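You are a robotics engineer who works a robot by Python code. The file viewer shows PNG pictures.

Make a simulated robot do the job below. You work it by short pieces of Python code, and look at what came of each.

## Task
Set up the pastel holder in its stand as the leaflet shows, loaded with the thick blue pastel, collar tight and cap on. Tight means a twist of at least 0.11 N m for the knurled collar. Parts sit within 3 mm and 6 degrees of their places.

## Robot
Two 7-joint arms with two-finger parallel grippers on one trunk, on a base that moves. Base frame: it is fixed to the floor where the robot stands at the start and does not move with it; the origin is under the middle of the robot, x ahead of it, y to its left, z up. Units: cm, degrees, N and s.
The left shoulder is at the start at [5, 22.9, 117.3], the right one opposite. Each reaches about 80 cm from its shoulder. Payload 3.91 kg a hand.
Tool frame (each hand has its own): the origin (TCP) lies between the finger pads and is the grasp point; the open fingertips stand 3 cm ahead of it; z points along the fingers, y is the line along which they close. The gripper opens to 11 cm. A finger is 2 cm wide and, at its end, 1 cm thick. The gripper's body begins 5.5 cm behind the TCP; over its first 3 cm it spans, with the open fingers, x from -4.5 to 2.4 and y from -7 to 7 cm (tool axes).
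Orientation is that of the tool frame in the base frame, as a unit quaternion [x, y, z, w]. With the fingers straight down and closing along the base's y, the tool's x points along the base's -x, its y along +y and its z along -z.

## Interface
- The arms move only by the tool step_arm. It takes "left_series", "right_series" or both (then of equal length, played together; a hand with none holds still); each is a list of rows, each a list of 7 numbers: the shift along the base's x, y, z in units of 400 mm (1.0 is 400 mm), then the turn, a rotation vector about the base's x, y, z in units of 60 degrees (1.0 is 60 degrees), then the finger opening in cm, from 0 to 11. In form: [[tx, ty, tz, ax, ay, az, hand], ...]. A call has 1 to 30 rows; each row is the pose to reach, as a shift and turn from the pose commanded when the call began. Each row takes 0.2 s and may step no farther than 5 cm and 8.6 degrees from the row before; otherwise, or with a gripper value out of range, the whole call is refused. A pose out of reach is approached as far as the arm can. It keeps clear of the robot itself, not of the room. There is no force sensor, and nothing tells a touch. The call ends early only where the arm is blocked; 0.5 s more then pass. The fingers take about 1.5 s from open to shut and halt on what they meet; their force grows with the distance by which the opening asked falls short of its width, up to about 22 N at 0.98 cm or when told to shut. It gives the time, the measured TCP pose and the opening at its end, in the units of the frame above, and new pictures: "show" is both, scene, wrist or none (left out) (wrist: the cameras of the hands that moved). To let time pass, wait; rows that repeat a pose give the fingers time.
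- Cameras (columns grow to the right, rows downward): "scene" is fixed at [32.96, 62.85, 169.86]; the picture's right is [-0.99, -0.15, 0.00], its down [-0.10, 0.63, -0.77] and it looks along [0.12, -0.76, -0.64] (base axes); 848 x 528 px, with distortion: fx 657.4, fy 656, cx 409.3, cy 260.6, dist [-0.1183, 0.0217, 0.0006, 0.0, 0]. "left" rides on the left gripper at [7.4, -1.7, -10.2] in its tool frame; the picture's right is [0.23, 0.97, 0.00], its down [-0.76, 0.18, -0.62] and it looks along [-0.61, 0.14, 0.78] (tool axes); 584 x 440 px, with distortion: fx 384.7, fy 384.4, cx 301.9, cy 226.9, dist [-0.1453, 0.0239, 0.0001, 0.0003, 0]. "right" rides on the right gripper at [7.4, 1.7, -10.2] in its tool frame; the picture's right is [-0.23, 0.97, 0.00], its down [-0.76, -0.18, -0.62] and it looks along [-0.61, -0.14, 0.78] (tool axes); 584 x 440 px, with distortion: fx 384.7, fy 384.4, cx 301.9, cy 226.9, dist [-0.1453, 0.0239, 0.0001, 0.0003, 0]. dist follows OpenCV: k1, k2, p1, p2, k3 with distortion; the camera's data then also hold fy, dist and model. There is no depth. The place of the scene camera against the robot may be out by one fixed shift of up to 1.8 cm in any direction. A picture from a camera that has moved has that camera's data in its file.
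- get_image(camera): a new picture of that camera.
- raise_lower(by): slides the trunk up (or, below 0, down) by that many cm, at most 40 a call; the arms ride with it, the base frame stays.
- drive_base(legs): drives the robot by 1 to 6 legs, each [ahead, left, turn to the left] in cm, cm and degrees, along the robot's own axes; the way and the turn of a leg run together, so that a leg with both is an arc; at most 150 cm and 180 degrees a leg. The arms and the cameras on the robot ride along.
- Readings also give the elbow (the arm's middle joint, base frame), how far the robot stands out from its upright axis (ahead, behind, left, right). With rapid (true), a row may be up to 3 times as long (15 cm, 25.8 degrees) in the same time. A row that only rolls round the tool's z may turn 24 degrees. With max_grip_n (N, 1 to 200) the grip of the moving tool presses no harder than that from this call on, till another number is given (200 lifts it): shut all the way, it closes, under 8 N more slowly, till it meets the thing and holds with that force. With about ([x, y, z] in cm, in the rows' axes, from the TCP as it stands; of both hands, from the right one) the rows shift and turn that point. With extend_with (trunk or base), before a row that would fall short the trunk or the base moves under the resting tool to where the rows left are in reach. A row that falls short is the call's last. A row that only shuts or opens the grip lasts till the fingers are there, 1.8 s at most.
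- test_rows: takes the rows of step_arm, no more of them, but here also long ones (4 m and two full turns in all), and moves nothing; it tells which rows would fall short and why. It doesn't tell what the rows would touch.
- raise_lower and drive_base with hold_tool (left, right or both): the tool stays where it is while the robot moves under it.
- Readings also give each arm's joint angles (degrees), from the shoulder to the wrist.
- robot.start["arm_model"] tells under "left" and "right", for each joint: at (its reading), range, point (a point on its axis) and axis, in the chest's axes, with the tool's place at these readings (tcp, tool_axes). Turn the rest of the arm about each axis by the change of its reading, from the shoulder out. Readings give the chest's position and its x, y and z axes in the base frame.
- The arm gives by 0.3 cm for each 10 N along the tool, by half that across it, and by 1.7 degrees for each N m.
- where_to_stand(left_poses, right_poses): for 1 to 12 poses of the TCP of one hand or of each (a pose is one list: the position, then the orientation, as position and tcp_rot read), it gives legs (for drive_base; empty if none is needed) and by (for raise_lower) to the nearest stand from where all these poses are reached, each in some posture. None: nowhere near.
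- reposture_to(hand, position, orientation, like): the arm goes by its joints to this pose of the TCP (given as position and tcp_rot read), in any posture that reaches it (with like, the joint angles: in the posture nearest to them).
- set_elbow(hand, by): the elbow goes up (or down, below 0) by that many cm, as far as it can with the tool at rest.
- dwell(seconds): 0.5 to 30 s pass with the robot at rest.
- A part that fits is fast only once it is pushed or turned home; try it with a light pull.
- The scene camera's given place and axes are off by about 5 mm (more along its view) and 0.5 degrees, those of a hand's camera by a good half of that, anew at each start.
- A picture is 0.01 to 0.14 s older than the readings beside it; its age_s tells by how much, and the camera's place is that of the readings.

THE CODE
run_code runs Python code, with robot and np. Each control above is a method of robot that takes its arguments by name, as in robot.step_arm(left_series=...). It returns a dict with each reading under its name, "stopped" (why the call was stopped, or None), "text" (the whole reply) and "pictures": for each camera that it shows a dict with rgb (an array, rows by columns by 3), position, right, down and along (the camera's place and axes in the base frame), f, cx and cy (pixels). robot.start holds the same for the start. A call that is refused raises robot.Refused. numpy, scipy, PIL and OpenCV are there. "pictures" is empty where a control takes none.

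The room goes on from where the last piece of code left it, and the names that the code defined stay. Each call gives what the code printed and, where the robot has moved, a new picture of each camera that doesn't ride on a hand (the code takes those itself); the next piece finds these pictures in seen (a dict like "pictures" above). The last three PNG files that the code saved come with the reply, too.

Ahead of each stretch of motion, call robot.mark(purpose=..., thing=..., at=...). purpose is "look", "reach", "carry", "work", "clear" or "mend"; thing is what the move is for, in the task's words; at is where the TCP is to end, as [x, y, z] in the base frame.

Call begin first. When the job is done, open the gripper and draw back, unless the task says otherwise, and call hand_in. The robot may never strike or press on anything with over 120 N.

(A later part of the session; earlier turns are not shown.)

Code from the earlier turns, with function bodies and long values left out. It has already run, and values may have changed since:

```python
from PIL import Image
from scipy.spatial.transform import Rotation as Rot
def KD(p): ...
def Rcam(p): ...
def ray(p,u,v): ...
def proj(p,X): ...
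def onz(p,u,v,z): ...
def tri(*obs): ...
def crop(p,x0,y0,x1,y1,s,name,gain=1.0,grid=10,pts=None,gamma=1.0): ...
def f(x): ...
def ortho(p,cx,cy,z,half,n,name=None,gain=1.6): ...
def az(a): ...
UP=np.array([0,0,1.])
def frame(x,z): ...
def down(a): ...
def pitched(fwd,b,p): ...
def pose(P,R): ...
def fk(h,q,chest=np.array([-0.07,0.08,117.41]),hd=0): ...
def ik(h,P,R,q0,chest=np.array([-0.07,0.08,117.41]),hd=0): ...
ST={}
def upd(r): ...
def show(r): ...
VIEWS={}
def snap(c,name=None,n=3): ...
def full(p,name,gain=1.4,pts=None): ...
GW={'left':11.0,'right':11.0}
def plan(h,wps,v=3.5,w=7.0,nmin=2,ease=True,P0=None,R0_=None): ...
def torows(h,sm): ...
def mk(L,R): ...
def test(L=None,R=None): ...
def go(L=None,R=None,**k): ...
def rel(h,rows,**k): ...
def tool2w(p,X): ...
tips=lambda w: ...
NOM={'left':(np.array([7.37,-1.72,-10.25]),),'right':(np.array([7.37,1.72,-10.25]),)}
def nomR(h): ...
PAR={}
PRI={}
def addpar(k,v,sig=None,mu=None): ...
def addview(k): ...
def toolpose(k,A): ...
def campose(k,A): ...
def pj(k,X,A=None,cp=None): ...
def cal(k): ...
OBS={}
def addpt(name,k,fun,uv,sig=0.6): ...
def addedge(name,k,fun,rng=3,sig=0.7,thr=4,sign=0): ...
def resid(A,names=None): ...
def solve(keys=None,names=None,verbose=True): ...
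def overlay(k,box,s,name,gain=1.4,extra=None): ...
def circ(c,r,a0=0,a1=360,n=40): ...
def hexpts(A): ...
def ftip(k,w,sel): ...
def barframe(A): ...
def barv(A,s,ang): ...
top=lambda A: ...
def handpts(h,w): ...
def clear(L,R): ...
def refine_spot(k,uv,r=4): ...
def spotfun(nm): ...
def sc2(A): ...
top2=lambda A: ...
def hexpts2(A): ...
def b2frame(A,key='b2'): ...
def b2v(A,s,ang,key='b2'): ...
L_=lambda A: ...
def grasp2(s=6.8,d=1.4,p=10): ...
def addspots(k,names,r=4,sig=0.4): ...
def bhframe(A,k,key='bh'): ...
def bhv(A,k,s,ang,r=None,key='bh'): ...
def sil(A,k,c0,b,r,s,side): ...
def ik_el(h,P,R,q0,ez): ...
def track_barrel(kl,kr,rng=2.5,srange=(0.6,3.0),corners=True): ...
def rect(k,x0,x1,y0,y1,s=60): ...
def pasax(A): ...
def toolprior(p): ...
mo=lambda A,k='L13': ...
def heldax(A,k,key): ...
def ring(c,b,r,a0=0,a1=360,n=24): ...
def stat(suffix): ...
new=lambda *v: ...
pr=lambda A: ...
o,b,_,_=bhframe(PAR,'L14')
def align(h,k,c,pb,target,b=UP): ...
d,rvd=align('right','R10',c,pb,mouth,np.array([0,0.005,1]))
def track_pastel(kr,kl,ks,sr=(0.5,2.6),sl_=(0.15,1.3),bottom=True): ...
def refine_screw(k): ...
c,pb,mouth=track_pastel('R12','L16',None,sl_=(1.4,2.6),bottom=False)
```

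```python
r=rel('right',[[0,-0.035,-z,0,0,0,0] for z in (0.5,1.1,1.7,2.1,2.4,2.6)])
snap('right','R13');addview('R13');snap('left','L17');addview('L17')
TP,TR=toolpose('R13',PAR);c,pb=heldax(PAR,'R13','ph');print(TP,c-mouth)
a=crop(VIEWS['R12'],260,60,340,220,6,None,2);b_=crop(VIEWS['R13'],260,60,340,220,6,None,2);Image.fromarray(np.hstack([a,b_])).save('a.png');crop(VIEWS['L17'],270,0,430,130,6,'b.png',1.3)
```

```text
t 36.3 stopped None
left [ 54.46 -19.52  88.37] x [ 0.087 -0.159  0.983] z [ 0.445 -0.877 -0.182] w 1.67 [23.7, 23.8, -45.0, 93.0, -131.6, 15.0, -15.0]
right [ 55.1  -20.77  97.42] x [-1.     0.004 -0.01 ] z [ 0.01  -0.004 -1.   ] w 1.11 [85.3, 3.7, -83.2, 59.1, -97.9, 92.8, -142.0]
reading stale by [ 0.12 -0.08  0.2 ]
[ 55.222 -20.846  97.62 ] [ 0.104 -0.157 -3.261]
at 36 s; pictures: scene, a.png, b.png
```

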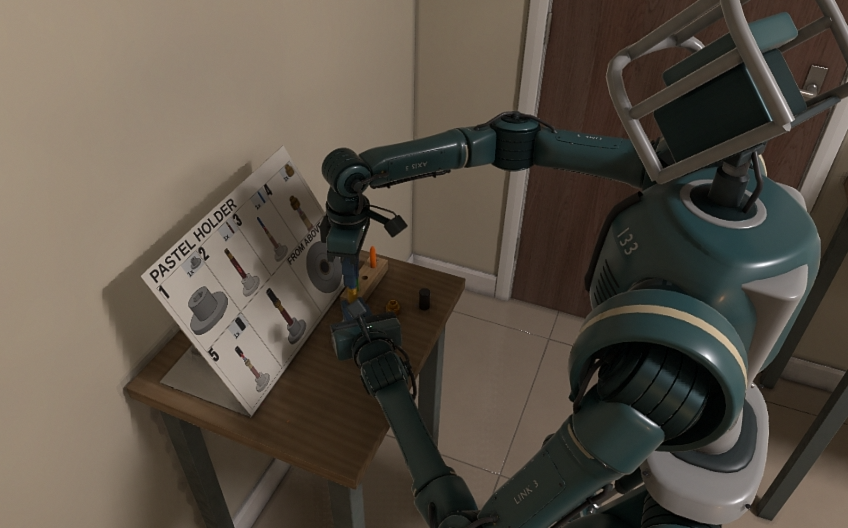

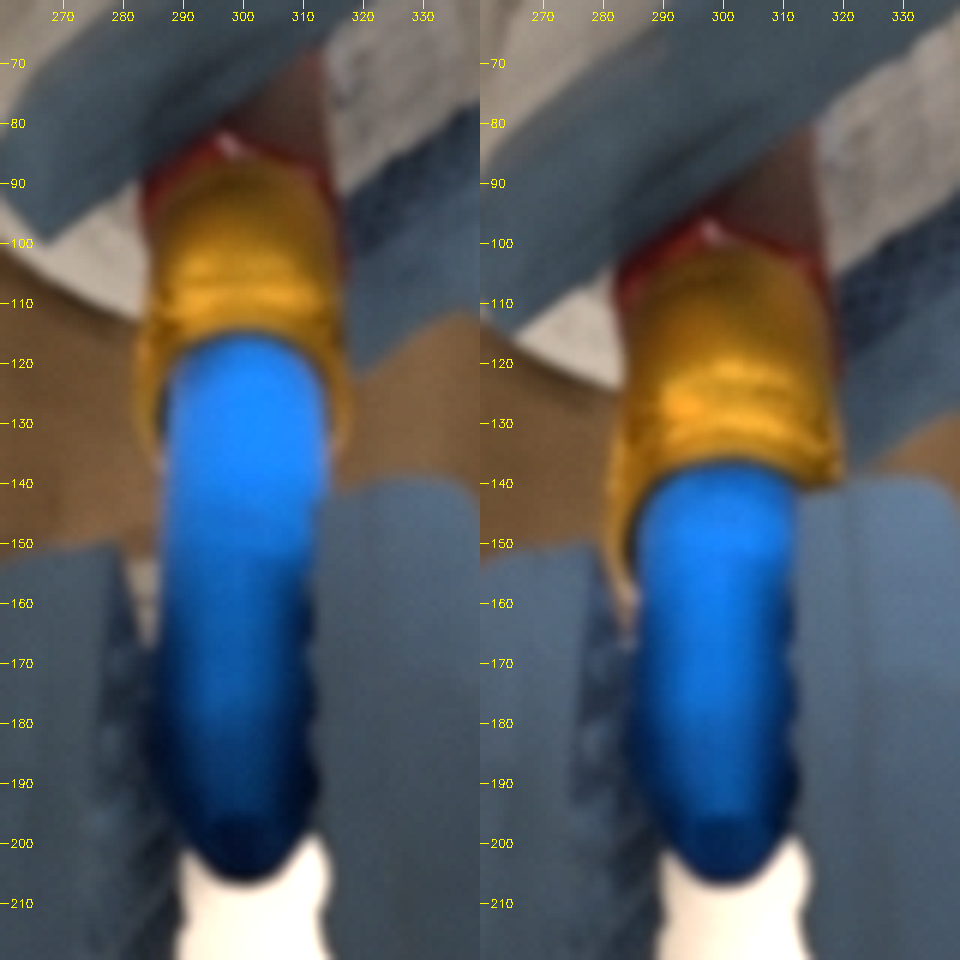

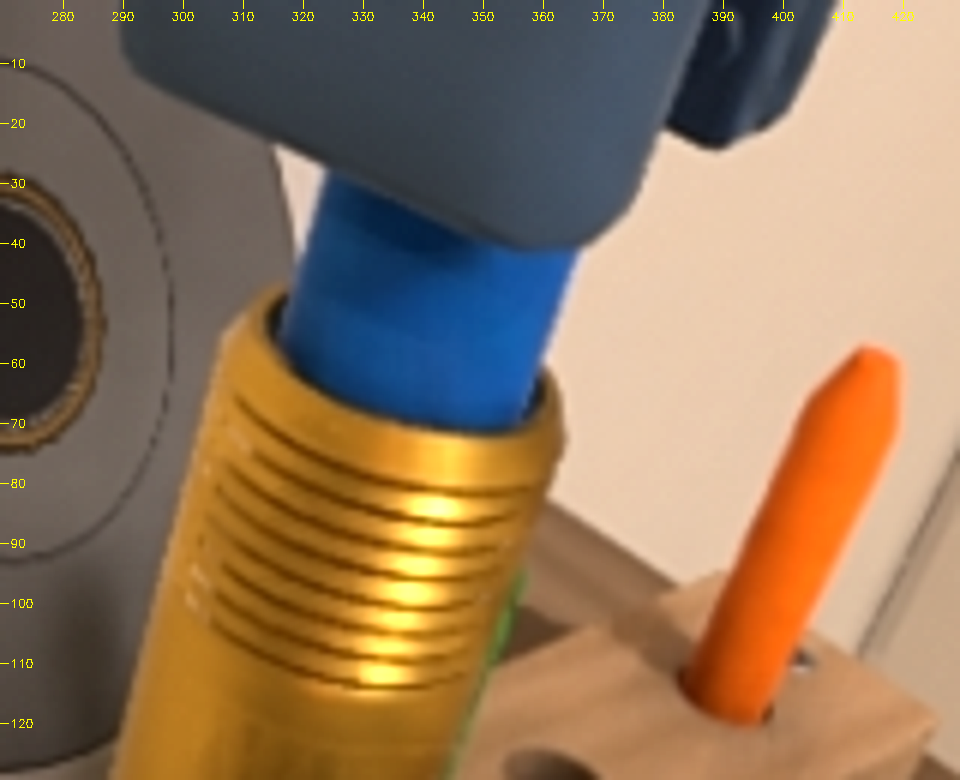

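```python
addspots('R7',['purple']);
addpar('col',[49.43,-29.1]);addpar('cdim',[1.36,1.35,0.82,2.45,0.63])  # knurl r, knurl h, neck r, total h, bore r
addpar('cap',[43.63,-31.65]);addpar('capdim',[1.13,3.92])
colc=lambda A,h:np.array([*A['col'],A['ztab'][0]+h]);capc=lambda A,h:np.array([*A['cap'],A['ztab'][0]+h])
def colmodel(A): 
    d=A['cdim'];return np.vstack([circ(colc(A,0),d[0],n=30),circ(colc(A,d[1]),d[0],n=30),circ(colc(A,d[3]),d[2],n=24),circ(colc(A,d[3]),d[4],n=24)])
for it in range(2):
    for k in ('L13','L14','L16'):
        for sd in (-1,1):
            addedge('colk%d'%sd,k,lambda A,k=k,sd=sd:sil(A,k,colc(A,0),UP,A['cdim'][0],np.linspace(0.3,1.2,6),sd),rng=2.5,thr=2)
            addedge('caps%d'%sd,k,lambda A,k=k,sd=sd:sil(A,k,capc(A,0),UP,A['capdim'][0],np.linspace(0.8,3.5,8),sd),rng=2.5,thr=2)
        addedge('coln',k,lambda A:circ(colc(A,A['cdim'][3]),A['cdim'][2],-170,-30,14),rng=2.5,thr=2)
        addedge('capt',k,lambda A:circ(capc(A,A['capdim'][1]),A['capdim'][0],-170,-50,14),rng=2.5,thr=2)
    for k in ('R4','R5','R7'): addedge('colt',k,lambda A:circ(colc(A,A['cdim'][1]),A['cdim'][0],-90,90,14),rng=2,thr=2)
    addedge('colt','L7',lambda A:circ(colc(A,A['cdim'][1]),A['cdim'][0],60,130,8),rng=3,thr=2)
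    addedge('capt','L6',lambda A:circ(capc(A,A['capdim'][1]),A['capdim'][0],30,210,20),rng=3,thr=2)
    addedge('capt','R2',lambda A:circ(capc(A,A['capdim'][1]),A['capdim'][0],-70,70,12),rng=3,thr=2)
    solve(['col','cdim','cap','capdim'],[n for n in OBS if n.startswith(('colk','coln','colt@','caps','capt@'))],verbose=it)
print(PAR['ztab'])
ims=[crop(VIEWS[k],*box,8,None,1.6,pts=pj(k,colmodel(PAR))) for k,box in (('L14',(375,205,445,285)),('R7',(310,20,380,100)))]
Image.fromarray(np.hstack(ims)).save('a.png')
crop(VIEWS['L7'],330,50,440,160,8,'b.png',1.6,pts=pj('L7',colmodel(PAR)))
overlay('L14',(460,210,560,300),8,'c.png',1.8)
```

```text
purple [ 0.2 -0.2]; 
col [ 49.469 -29.185] +- [0.01 0.01]
cdim [1.336 1.346 0.59  2.458 0.63 ] +- [  0.01   0.03   0.03   0.04 100.  ]
cap [ 43.62  -31.655] +- [0.01 0.01]
capdim [1.083 3.981] +- [0.01 0.01]
{'colk-1@L13': (6, 0.15), 'caps-1@L13': (8, 0.23), 'colk1@L13': (5, 0.7), 'caps1@L13': (8, 0.47), 'coln@L13': (14, 0.17), 'capt@L13': (14, 0.12), 'colk-1@L14': (6, 0.22), 'caps-1@L14': (8, 0.22), 'colk1@L14': (6, 0.69), 'caps1@L14': (8, 0.38), 'coln@L14': (14, 0.17), 'capt@L14': (14, 0.1), 'colk-1@L16': (6, 0.33), 'caps-1@L16': (8, 0.16), 'colk1@L16': (6, 0.7), 'caps1@L16': (8, 0.67), 'coln@L16': (14, 0.23), 'capt@L16': (14, 0.16), 'colt@R4': (14, 0.2), 'colt@R5': (14, 0.23), 'colt@R7': (14, 0.25), 'colt@L7': (7, 0.83), 'capt@L6': (20, 0.75), 'capt@R2': (12, 0.54)}
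[79.936]
at 36 s; pictures: a.png, b.png, c.png
```

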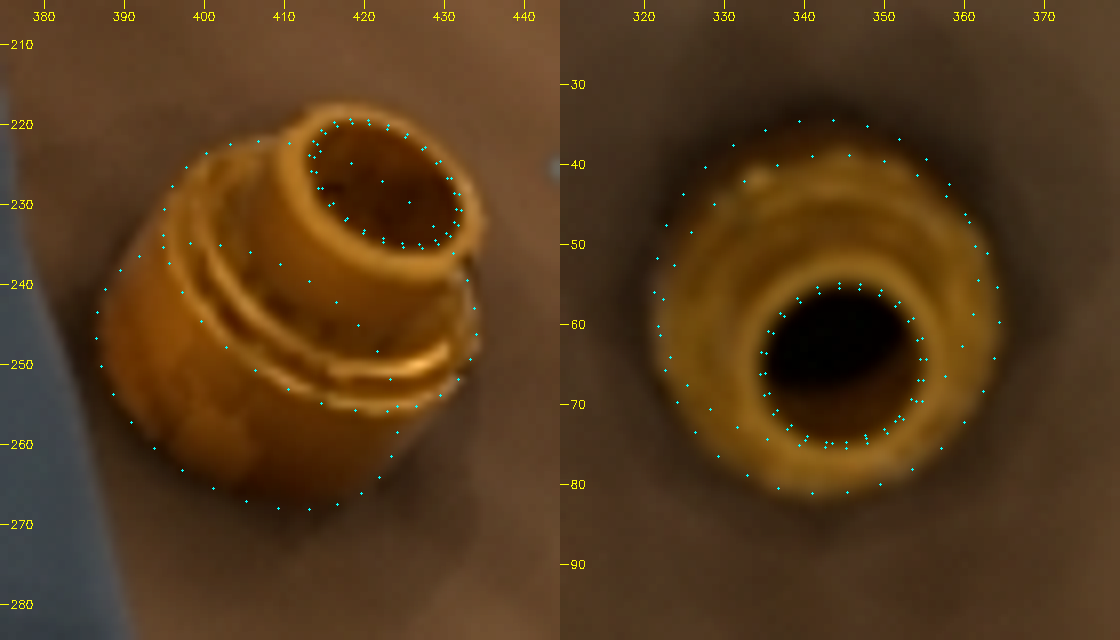

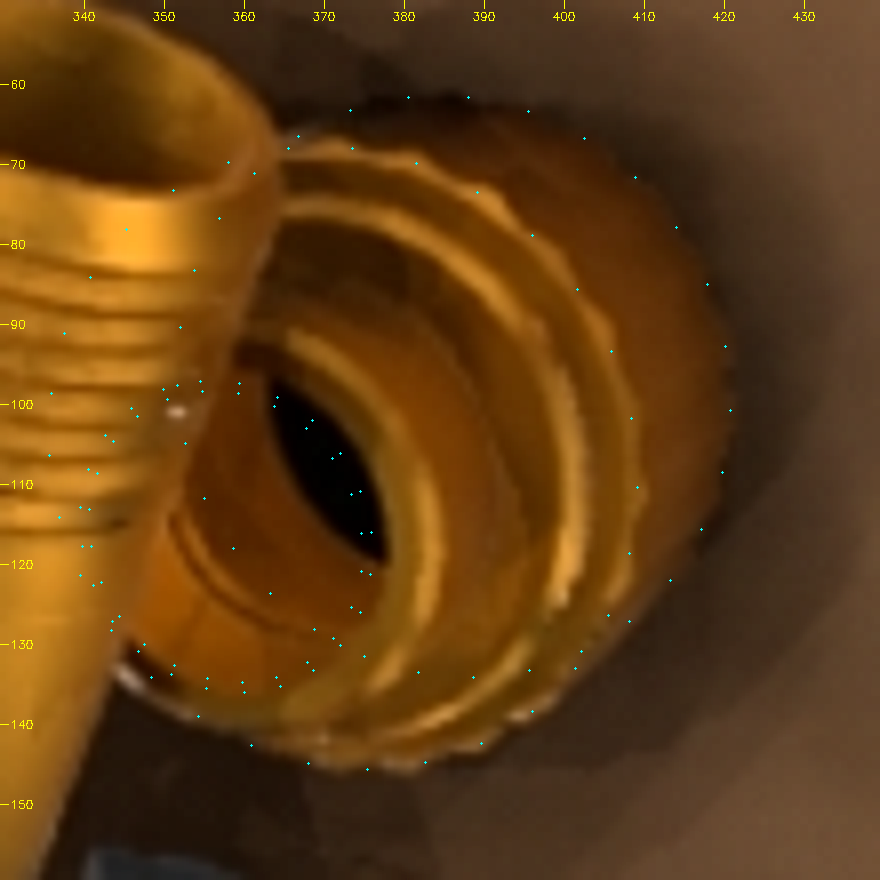

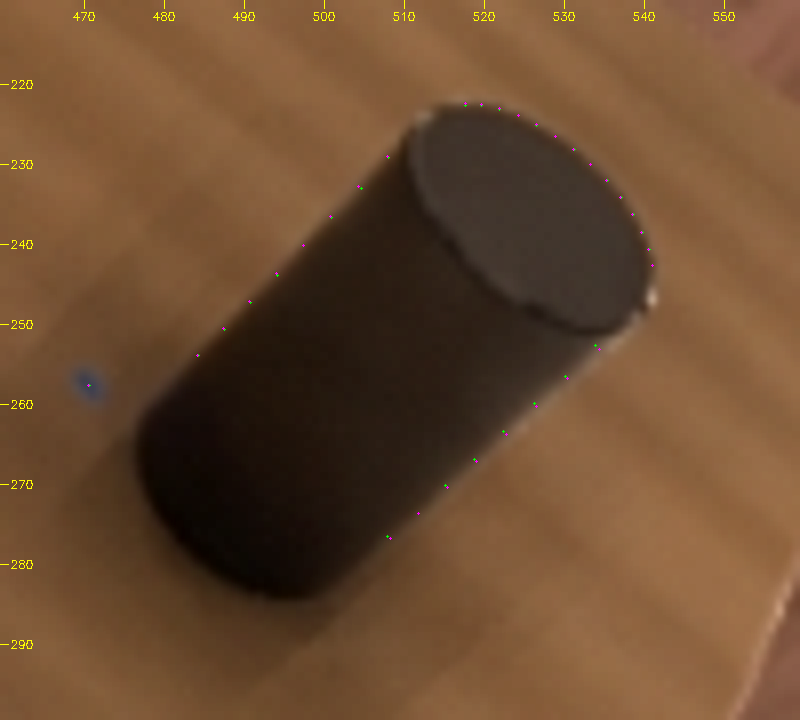

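```python
def clear_obj(R,pts):
    out=[]
    for P,Q,W in R:
        B=handpts('right',W);out.append((np.linalg.norm(pts[:,None,:3]-(P+Q.apply(B[:,:3]))[None],axis=2)-pts[:,3:]-B[:,3]).min())
    return np.round(out,1)
post=np.array([[55.1,-20.77,z,0.9 if z<93.3 else 0.6] for z in np.arange(85,96.7,0.8)])
Pc=np.array([*PAR['col'],PAR['ztab'][0]+3.17]);Rc=down(198)
# the commanded pose is 0.35 cm under the measured one
P0=np.array([55.12,-20.76,97.15]);ST['right']['P']=P0;R_=ST['right']['R']
GW['right']=3.0
Rs=[(P0+[0,0,0.3],R_,1.4),(P0+[0,0,0.45],R_,2.6)]+plan('right',[(P0+[-2.6,-0.1,1.0],down(182),4.2),(np.array([49.8,-25,97.]),down(190),4.2),(Pc+[0,0.3,8.5],Rc,4.2),(Pc+[0,0,4],Rc,4.2),(Pc,Rc,4.0)],v=2.2,P0=P0+[0,0,0.45])
print(np.array([s[0] for s in Rs]).round(1));print(clear([(ST['left']['P'],ST['left']['R'],1.7)],Rs),clear_obj(Rs,post));test(R=Rs)
```

```text
[[ 55.1 -20.8  97.4]
 [ 55.1 -20.8  97.6]
 [ 54.  -20.8  97.9]
 [ 52.2 -21.   98.1]
 [ 50.7 -22.6  97.8]
 [ 49.8 -24.7  97.1]
 [ 49.7 -26.3  96. ]
 [ 49.5 -27.8  94.2]
 [ 49.5 -28.8  92.2]
 [ 49.5 -29.   90.2]
 [ 49.5 -29.2  88.1]
 [ 49.5 -29.2  85.9]
 [ 49.5 -29.2  83.9]
 [ 49.5 -29.2  83.1]]
[4.2 4.2 4.5 4.  4.4 5.  5.1 4.8 4.6 4.6 4.7 4.  2.7 2.3] [-0.5  0.1  0.8  2.2  2.9  4.   4.6  5.1  4.5  4.1  4.   3.7  3.7  3.7]
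every row is in reach
at 36 s; pictures: scene
```

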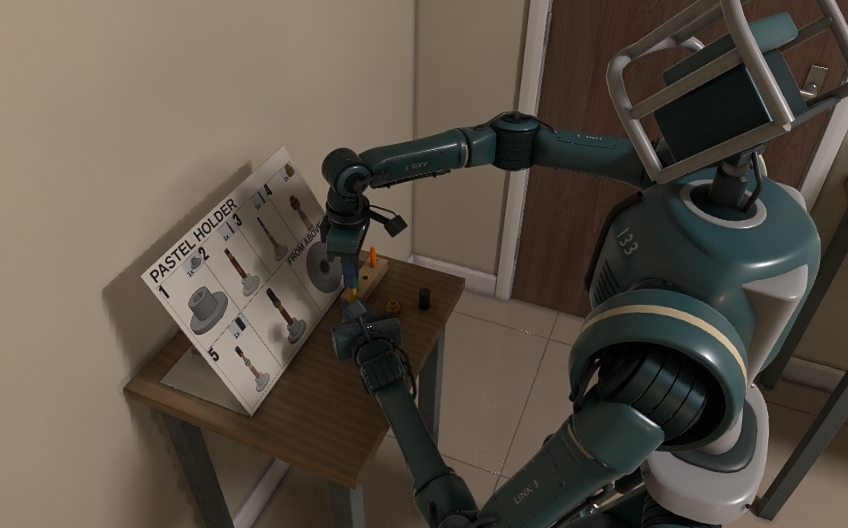

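```python
robot.mark(purpose='clear',thing='thick blue pastel',at=[52.2,-21.0,98.1])
r=rel('right',[[0,0,0.3,0,0,0,0],[0,0,0.3,0,0,0,3.4]])
snap('right','R14');addview('R14');snap('scene','S5')
ST['right']['P'],ST['right']['R']=toolpose('R14',PAR);P0=ST['right']['P'];print(P0)
Rs=plan('right',[(P0+[-2.6,-0.1,0.6],down(182),4.2),(np.array([49.8,-25,97.]),down(190),4.2),(Pc+[0,0.3,8.5],Rc,4.2),(Pc+[0,0,4],Rc,4.2),(Pc+[0,0,0.03],Rc,4.0)],v=2.2)
robot.mark(purpose='reach',thing='knurled collar',at=list(map(float,Pc)))
r=go(R=Rs)
snap('right','R15');addview('R15');snap('left','L18');addview('L18');snap('scene','S6')
TP,TR=toolpose('R15',PAR);print(TP,TR.inv().apply(colc(PAR,0)-TP))
crop(VIEWS['R15'],180,80,420,260,5,'a.png',1.8,pts=pj('R15',colmodel(PAR)));full(VIEWS['L18'],'b.png');crop(VIEWS['R14'],220,80,380,240,5,'c.png',1.8)
```

```text
t 37.2 stopped None
left [ 54.47 -19.52  88.38] x [ 0.09  -0.161  0.983] z [ 0.445 -0.876 -0.184] w 1.67 [23.7, 23.8, -44.9, 93.1, -131.7, 15.1, -15.0]
right [ 55.22 -20.56  97.43] x [-1.     0.004 -0.01 ] z [ 0.01  -0.006 -1.   ] w 3.43 [85.4, 3.6, -83.3, 58.9, -97.9, 92.8, -142.0]
[ 55.2   -20.596  97.499]
t 40.5 stopped None
left [ 54.46 -19.53  88.38] x [ 0.09  -0.161  0.983] z [ 0.445 -0.876 -0.184] w 1.67 [23.7, 23.7, -44.9, 93.1, -131.7, 15.2, -15.0]
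right [ 49.42 -29.35  83.06] x [-0.951 -0.31   0.003] z [-0.005  0.007 -1.   ] w 3.99 [71.1, 20.8, -88.3, 73.2, -105.0, 80.2, -161.7]
reading stale by [0.04 0.12 0.3 ]
[ 49.457 -29.23   83.36 ] [-0.037  0.005  3.425]
at 41 s; pictures: scene, a.png, b.png, c.png
```

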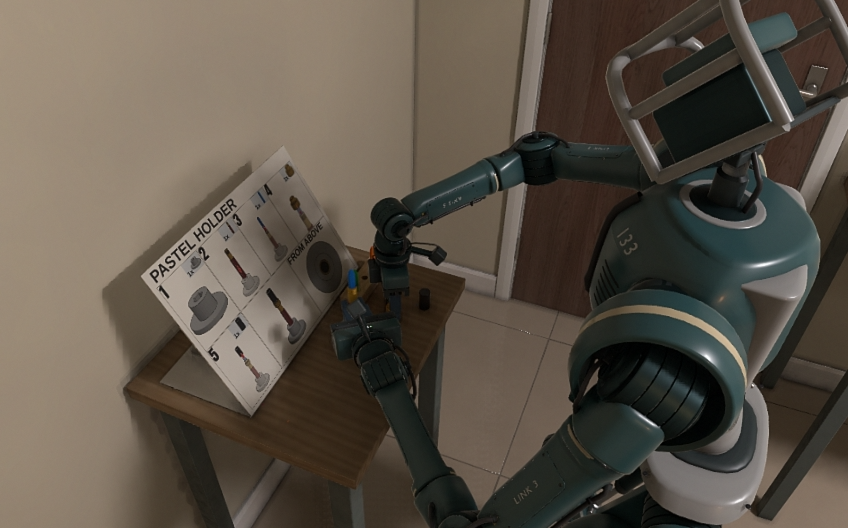

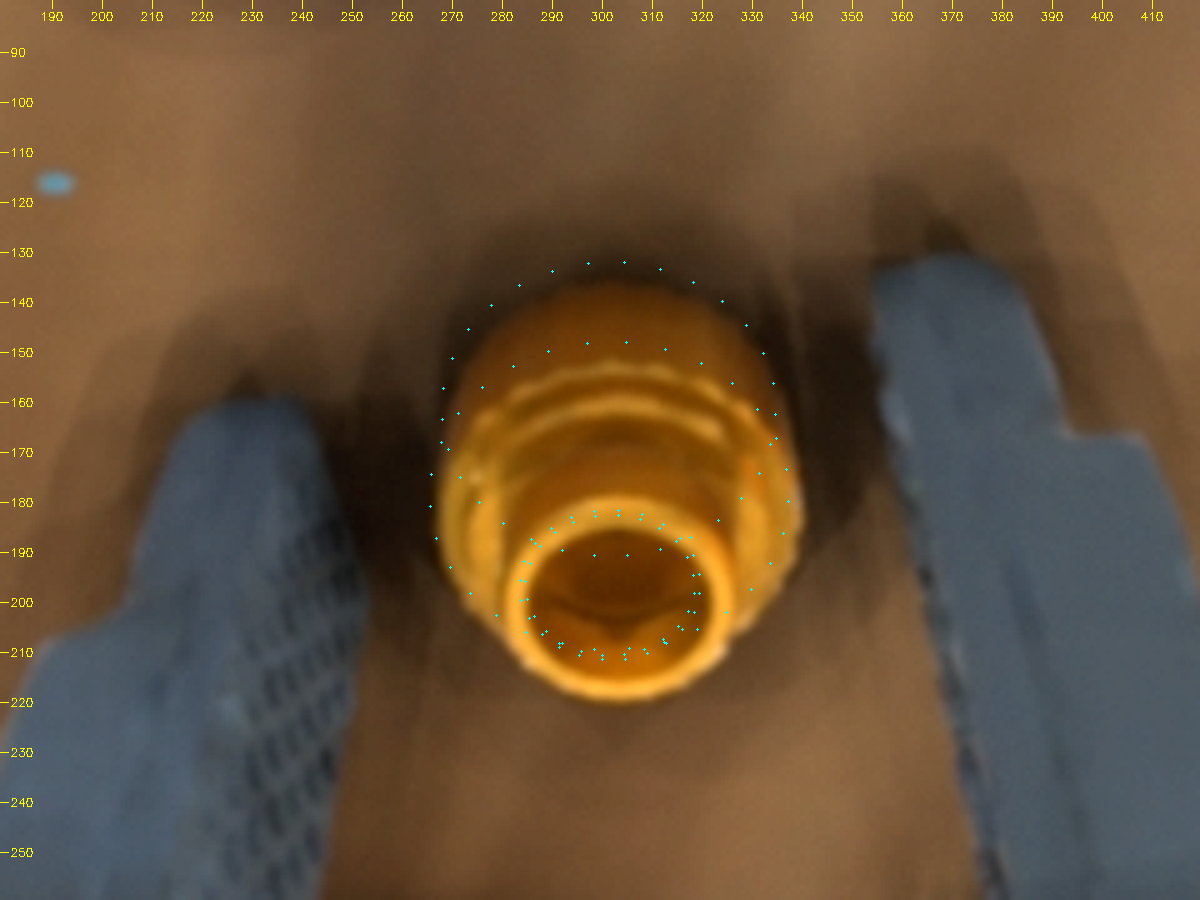

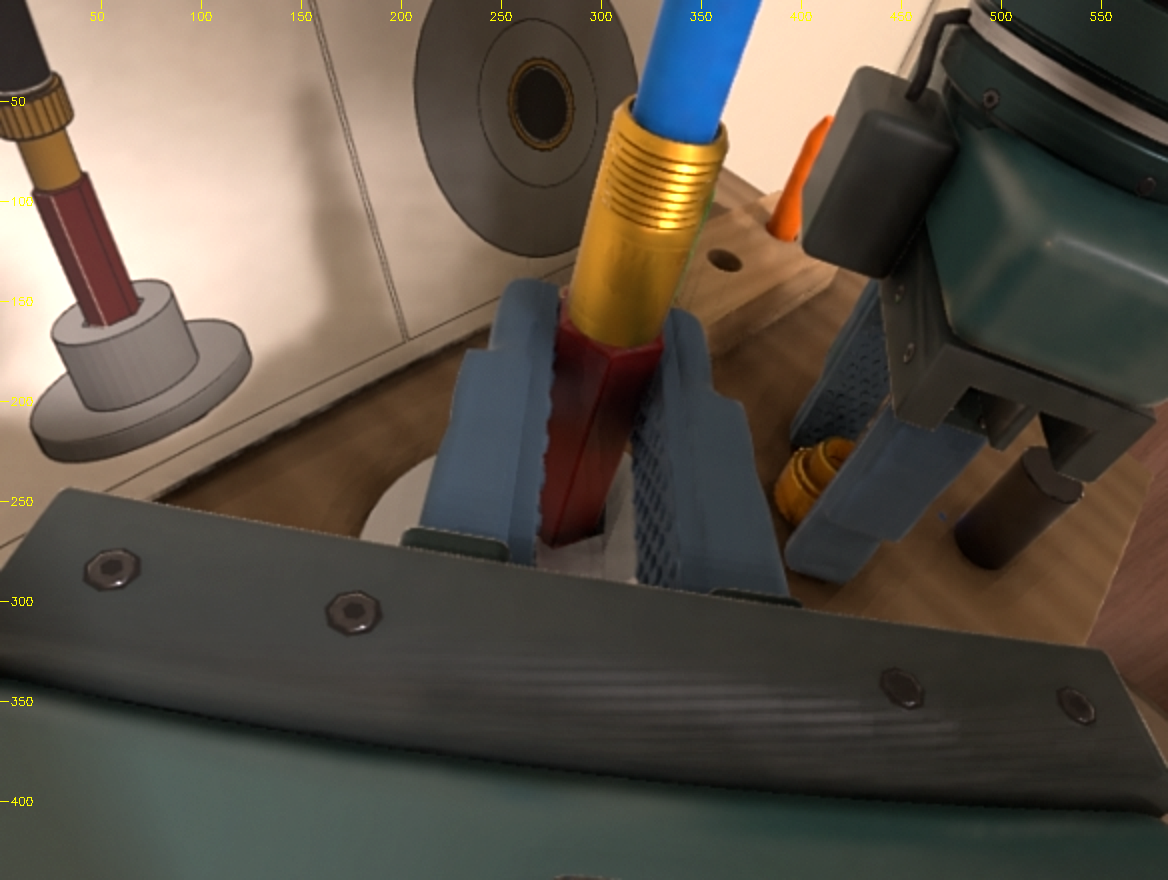

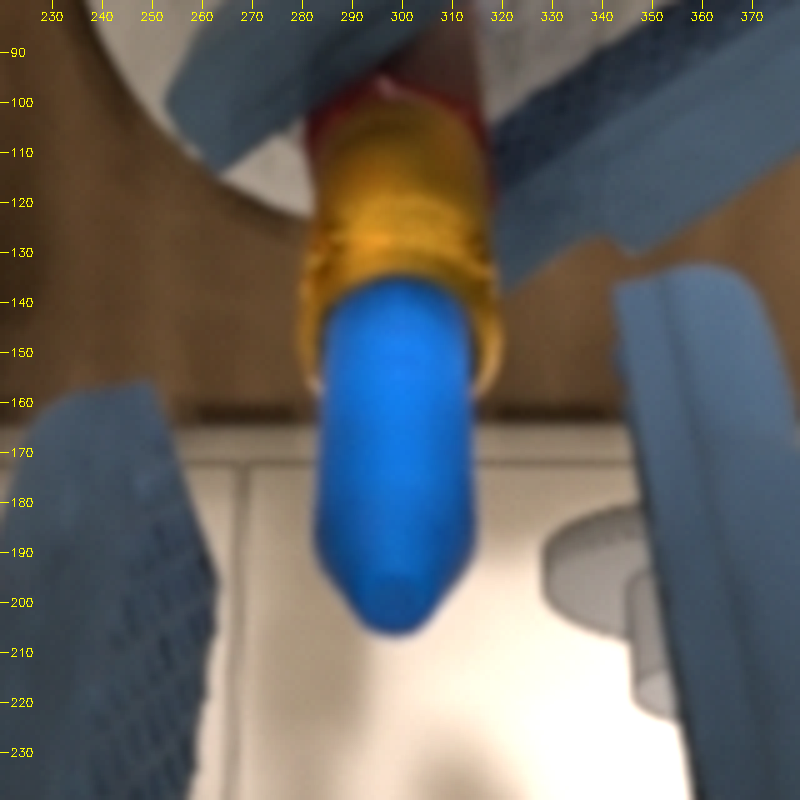

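```python
def toolprior(p):
    h=p['cam'];Rt2=Rot.from_matrix(Rcam(p))*nomR(h).inv()
    Rt=Rot.concatenate([Rt2,p['R']]).mean();P2=p['position']-Rt.apply(NOM[h][0])
    return (P2+p['P'])/2,Rt
addview('R15');addview('R13')
addspots('R15',['grey'],r=8)
addedge('colt','R15',lambda A:circ(colc(A,A['cdim'][1]),A['cdim'][0],100,300,20),rng=3,thr=2)
addedge('colb','R15',lambda A:circ(colc(A,A['cdim'][3]),A['cdim'][2],0,360,20),rng=3,thr=2,sign=0)
solve(['v_R15'],new('R15'),verbose=False);stat(('R15',))
r=rel('right',[[0,0,0,0,0,0,0]],max_grip_n=11)
snap('right','R16');addview('R16')
TP,TR=toolpose('R15',PAR);print(TP,TR.inv().apply(colc(PAR,0)-TP))
crop(VIEWS['R16'],220,100,400,240,6,'a.png',1.8,pts=pj('R15',colmodel(PAR)))
ST['right']['P'],ST['right']['R']=TP,TR
Ph=np.array([55.13,-20.73,100.7])
Rs=plan('right',[(TP+[0,0,4],Rc,0),(TP+[0.3,0.3,10],Rc,0),(np.array([52,-25.5,100.0]),down(199),0),(Ph+[-0.8,-1.2,0.6],down(200),0),(Ph,down(200),0)],v=2.3)
print(np.array([s[0] for s in Rs]).round(1));RsW=[(a,b_,2.7) for a,b_,c_ in Rs];print(clear([(ST['left']['P'],ST['left']['R'],1.7)],RsW),clear_obj(RsW,post));test(R=Rs)
```

```text
grey [0.2 1.6]; 
{'grey@R15': (2, 0.28), 'colt@R15': (20, 0.8), 'colb@R15': (20, 1.46)}
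t 41.7 stopped None
left [ 54.46 -19.53  88.38] x [ 0.09  -0.161  0.983] z [ 0.445 -0.876 -0.184] w 1.67 [23.7, 23.7, -44.9, 93.1, -131.7, 15.2, -15.0]
right [ 49.41 -29.37  83.09] x [-0.951 -0.31   0.001] z [-0.003  0.006 -1.   ] w 2.59 [71.2, 20.8, -88.4, 73.3, -105.1, 80.1, -161.6]
[ 49.421 -29.308  83.147] [-0.095  0.073  3.212]
[[ 49.4 -29.3  84.3]
 [ 49.4 -29.3  86.5]
 [ 49.4 -29.3  88.7]
 [ 49.6 -29.2  91. ]
 [ 49.7 -29.   93.1]
 [ 50.1 -28.5  95.3]
 [ 50.7 -27.5  97.5]
 [ 51.5 -26.3  99.2]
 [ 52.4 -24.9 100.3]
 [ 53.6 -23.1 101.1]
 [ 54.7 -21.4 101.1]
 [ 55.1 -20.7 100.7]]
[3.  4.5 5.  4.9 5.1 5.7 6.4 7.2 7.6 7.8 6.2 5.7] [3.9 3.9 4.1 4.3 5.1 6.  5.2 3.9 2.6 1.5 1.1 1. ]
every row is in reach
at 42 s; pictures: scene, a.png
```

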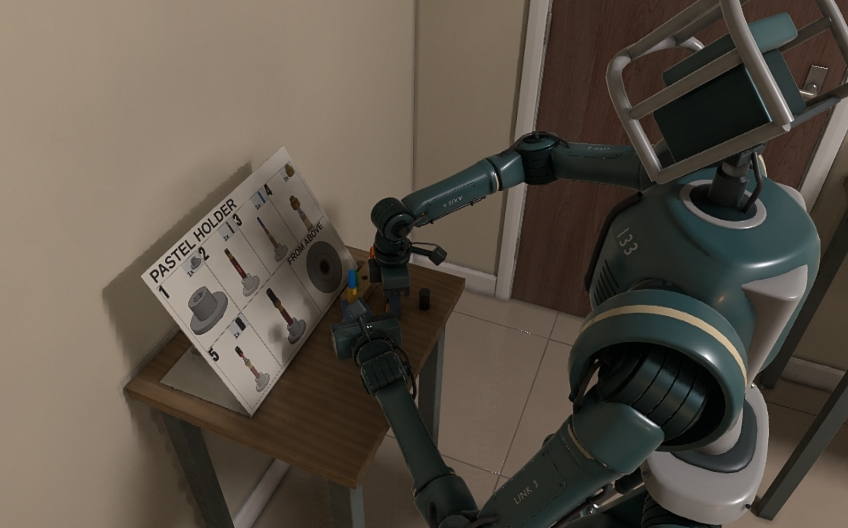

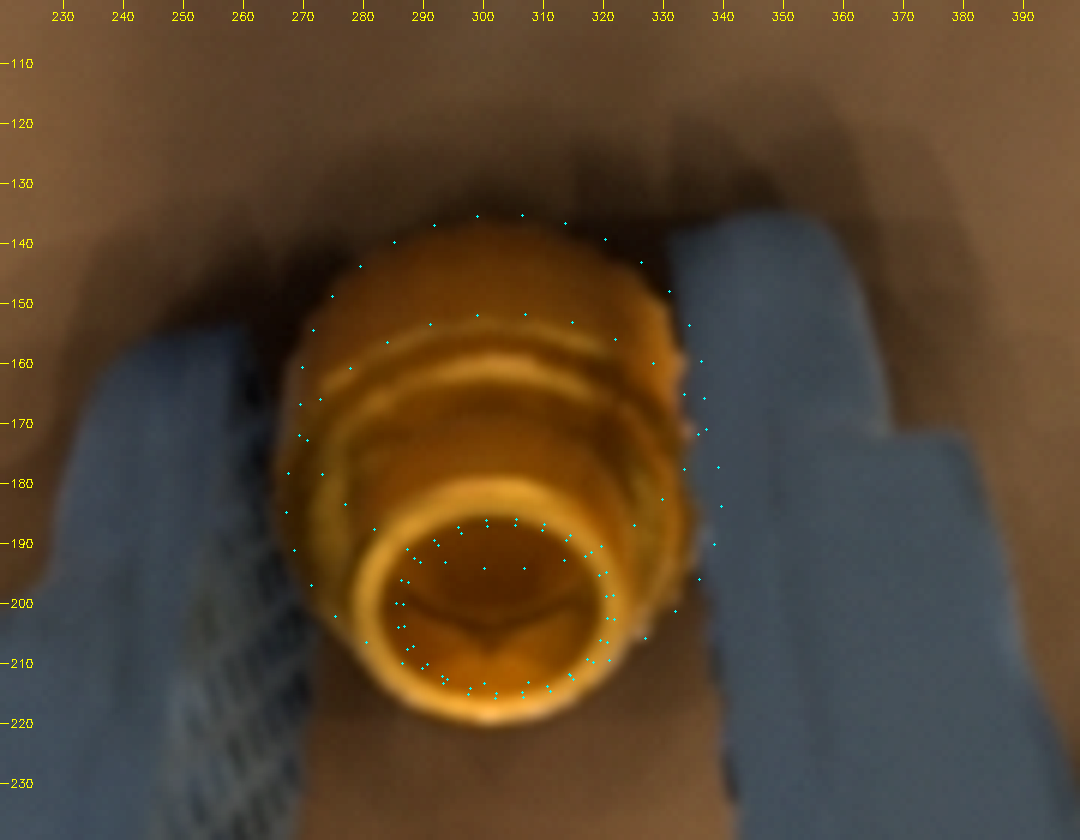

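```python
robot.mark(purpose='carry',thing='knurled collar',at=[55.1,-20.75,95.4])
r=go(R=Rs)
snap('right','R17');addview('R17');snap('left','L19');addview('L19');snap('scene','S7')
full(VIEWS['R17'],'a.png',pts=pj('R17',mo(PAR,'L19')));crop(VIEWS['R17'],240,60,380,240,6,'b.png',1.8);crop(VIEWS['S7'],320,230,390,310,10,'c.png',2)
```

```text
t 44.5 stopped None
left [ 54.47 -19.53  88.38] x [ 0.09  -0.161  0.983] z [ 0.445 -0.876 -0.184] w 1.67 [23.7, 23.7, -44.9, 93.1, -131.7, 15.2, -15.0]
right [ 55.13 -20.68 100.71] x [-0.939 -0.344 -0.003] z [ 0.005 -0.005 -1.   ] w 2.59 [88.6, 3.6, -82.2, 59.0, -95.6, 95.8, -162.1]
at 45 s; pictures: scene, a.png, b.png, c.png
```

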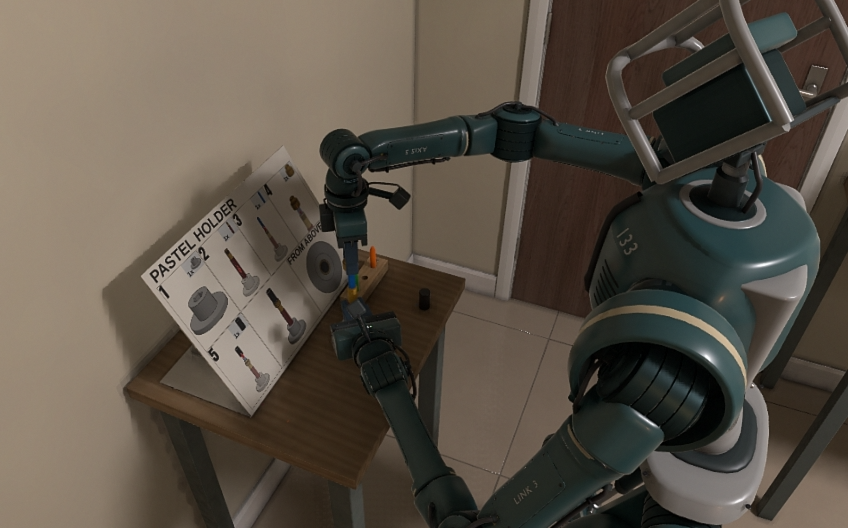

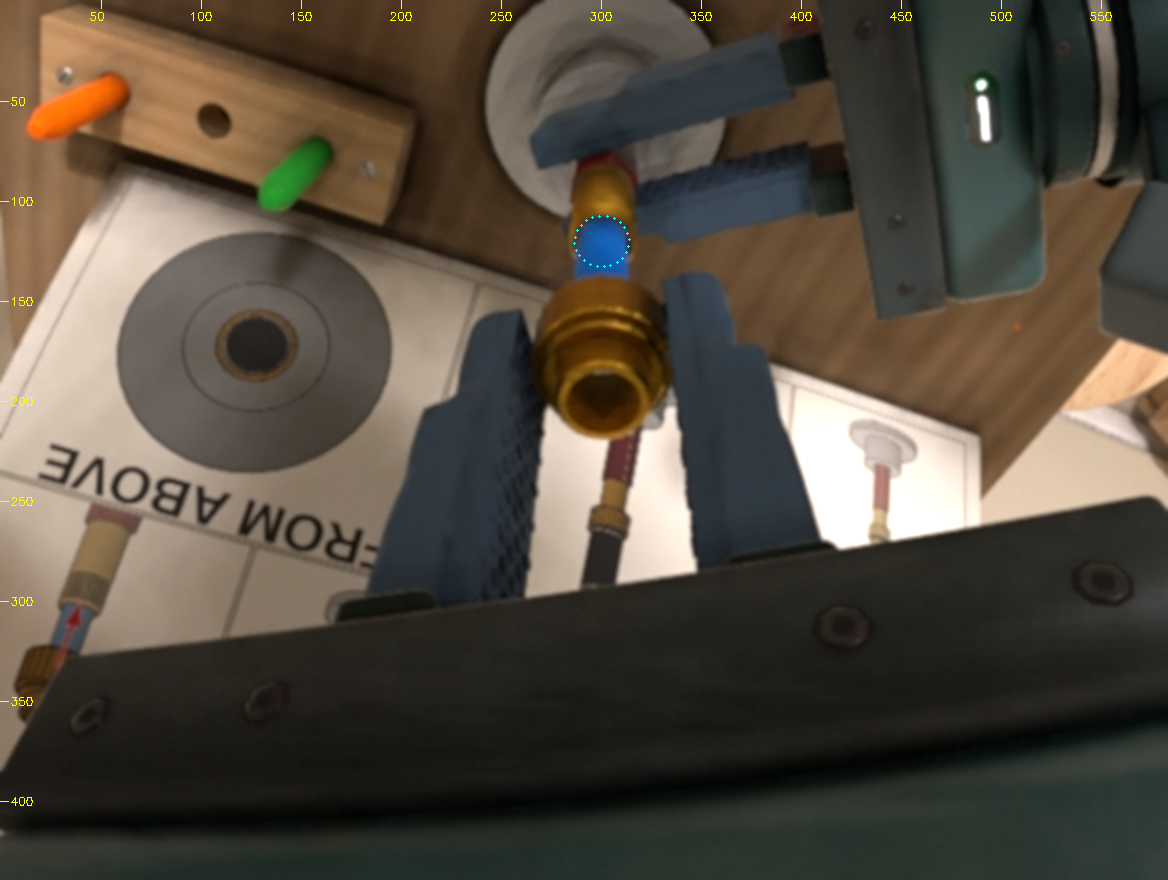

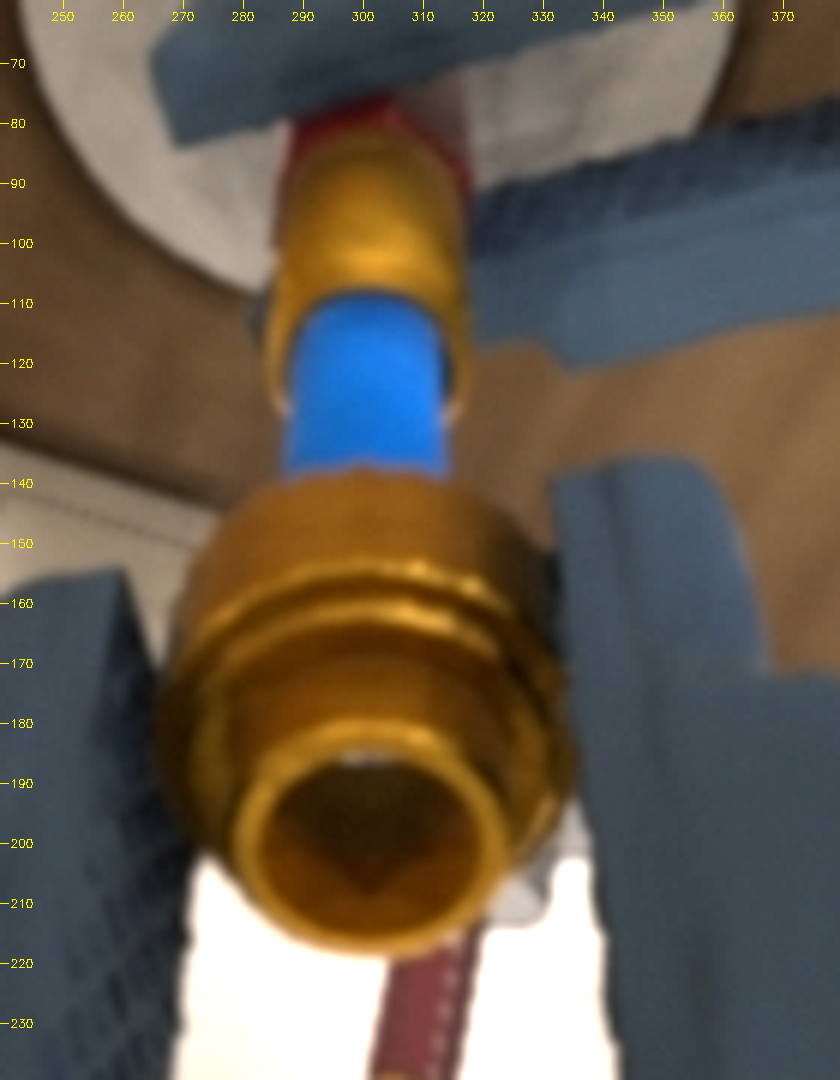

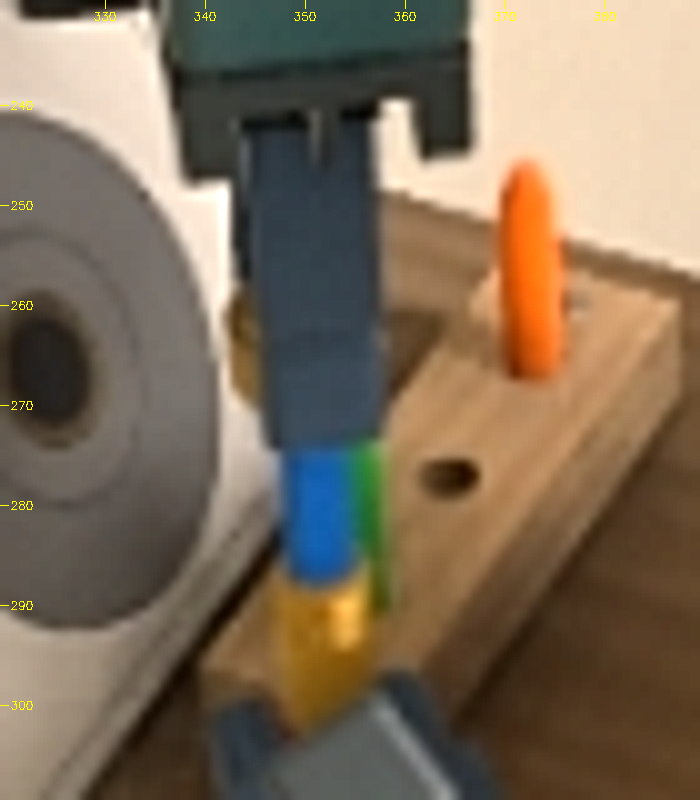

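```python
addpar('ch',[-0.09,0,3.2,0,0],[.2,.05,.05,0.7,0.5]);addpar('neck',[0.78,0.62])
def chring(A,k,h,r,a0,a1,n):
    c,b=heldax(A,k,'ch');return ring(c+b*h,b,r,a0,a1,n)
def add_barrel_in_right(kr,kl,mouth_=True):
    addedge('fl2',kr,lambda A:circ([*A['stand2'],A['sdim'][2]],A['sdim'][1],-120,-10,25),rng=3)
    for sd in (-1,1): addedge('brs%d'%sd,kr,lambda A,sd=sd:sil(A,kr,*bhframe(A,kl)[:2],A['brass'][0],np.linspace(9.5,11.3,6),sd),rng=3,thr=2)
    if mouth_: addedge('mouth',kr,lambda A:ring(bhframe(A,kl)[0]+bhframe(A,kl)[1]*A['brass'][1],UP,A['brass'][2],140,260,10),rng=2.5)
addspots('L19',['grey','purple2','bg','bl'])
addpt('screw','R17',lambda A:A['screw'][None],(183.5,83.7),0.8)
for it in range(2):
    add_barrel_in_right('R17','L19')
    addedge('cho','R17',lambda A:chring(A,'R17',A['cdim'][3],A['neck'][0],-40,80,12),rng=2.5)
    addedge('chi','R17',lambda A:chring(A,'R17',A['cdim'][3],A['neck'][1],100,300,16),rng=2)
    addedge('chb','R17',lambda A:chring(A,'R17',0,A['cdim'][0],150,250,12),rng=2.5)
    solve(['ch','neck','v_R17','v_L19'],new('R17','L19'),verbose=False)
stat(('R17','L19'));print(PAR['ch'],PAR['neck'],PAR['v_R17'])
c,pb=heldax(PAR,'R17','ch');o,b,_,_=bhframe(PAR,'L19');mouth=o+b*PAR['brass'][1];print('collar-mouth',c-mouth,pb,b,mouth)
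overlay('R17',(240,60,380,240),6,'a.png',1.8)
# pastel lean in the bore
addpar('pb',[0,0,0,0],[.05,.05,1.5,1.5])
def pbax(A):
    o,b,_,_=bhframe(A,'L19');v=A['pb'];d=np.array([np.tan(np.radians(v[2])),np.tan(np.radians(v[3])),1]);return o+b*A['brass'][1]+[v[0],v[1],0],d/np.linalg.norm(d)
for k,s1 in (('L19',1.5),('R17',1.8),('S6',2.5)):
    for sd in (-1,1): addedge('pb%d'%sd,k,lambda A,k=k,sd=sd,s1=s1:sil(A,k,*pbax(A),pr(A),np.linspace(0.5,s1,8),sd),rng=3 if k!='S6' else 1.2)
solve(['pb'],[n for n in OBS if n.startswith('pb')])
```

```text
grey [ 0.1 -0.3]; purple2 [ 0.4 -0.1]; bg [ 0.2 -0.2]; bl [ 0.  -0.3]; 
{'grey@L19': (2, 0.06), 'purple2@L19': (2, 0.17), 'bg@L19': (2, 0.03), 'bl@L19': (2, 0.14), 'screw@R17': (2, 0.44), 'fl2@R17': (25, 0.33), 'brs-1@R17': (6, 0.51), 'brs1@R17': (6, 0.57), 'mouth@R17': (10, 0.53), 'cho@R17': (11, 0.74), 'chi@R17': (16, 0.39), 'chb@R17': (12, 0.45)}
[-0.17  -0.008  3.241  1.091  0.299] [0.751 0.653] [-0.026 -0.016  0.011 -0.01   0.008  0.005]
collar-mouth [0.126 0.097 4.332] [-0.025  0.003  1.   ] [-0.001  0.011  1.   ] [ 55.122 -20.751  93.247]
pb [ 0.011 -0.005 -0.149  0.056] +- [0.01 0.02 0.75 0.91]
{'pb-1@L19': (7, 0.4), 'pb1@L19': (8, 0.24), 'pb-1@R17': (8, 0.45), 'pb1@R17': (8, 0.59), 'pb-1@S6': (8, 0.18), 'pb1@S6': (8, 0.23)}
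at 45 s; pictures: a.png
```

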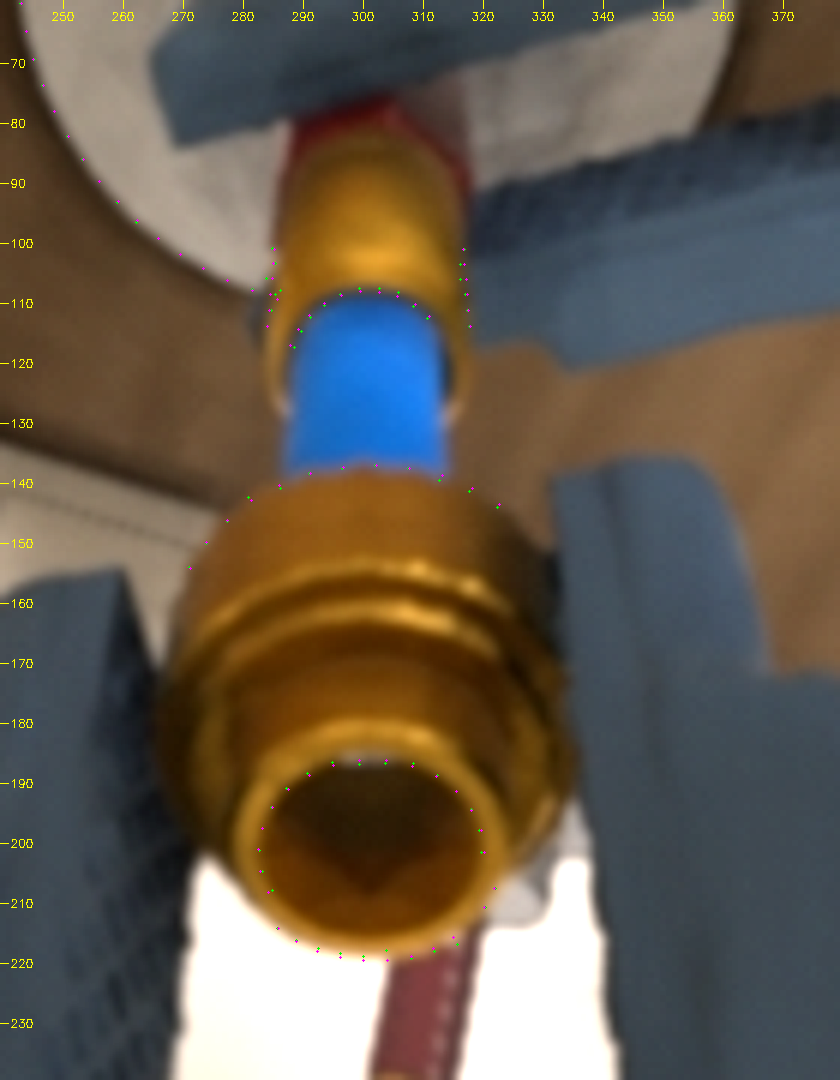

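```python
PRI['ch']=(np.array([-0.12,0,3.21,0.1,0]),np.array([.2,.05,.05,0.25,0.25]))
r=rel('right',[[-0.10,-0.075,-z,0,0,0,0] for z in (0.4,1.0,1.6,2.2,2.8,3.4,3.8,3.92)])
snap('right','R18');addview('R18');snap('left','L20');addview('L20')
addspots('L20',['grey','purple2','bg','bl']);addpt('screw','R18',lambda A:A['screw'][None],refine_screw('R18'),1.0);add_barrel_in_right('R18','L20',False)
for sd in (-1,1): OBS.pop('brs%d@R18'%sd,None)
solve(['v_R18','v_L20'],new('R18','L20'),verbose=False)
c,pb=heldax(PAR,'R18','ch');o,b,_,_=bhframe(PAR,'L20');mouth=o+b*PAR['brass'][1];print('collar-mouth',c-mouth,pb,b,mouth)
crop(VIEWS['R18'],240,60,380,240,5,'a.png',1.8,pts=pj('R18',mo(PAR,'L20')));crop(VIEWS['L20'],260,0,430,130,6,'b.png',1.4,pts=pj('L20',chring(PAR,'R18',0,PAR['cdim'][0],0,360,40)))
```

```text
t 46.4 stopped None
left [ 54.47 -19.53  88.38] x [ 0.09  -0.161  0.983] z [ 0.445 -0.876 -0.184] w 1.67 [23.7, 23.7, -44.9, 93.1, -131.7, 15.2, -15.0]
right [ 55.11 -20.77  96.75] x [-0.939 -0.344 -0.005] z [ 0.007 -0.003 -1.   ] w 2.59 [85.0, 3.9, -84.2, 59.1, -97.5, 92.0, -162.3]
grey [ 0.2 -0.3]; purple2 [ 0.5 -0.2]; bg [ 0.2 -0.3]; bl [ 0.3 -0.5]; 
collar-mouth [ 0.129 -0.032  0.282] [-0.025  0.003  1.   ] [-0.002  0.011  1.   ] [ 55.115 -20.742  93.245]
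at 46 s; pictures: scene, a.png, b.png
```

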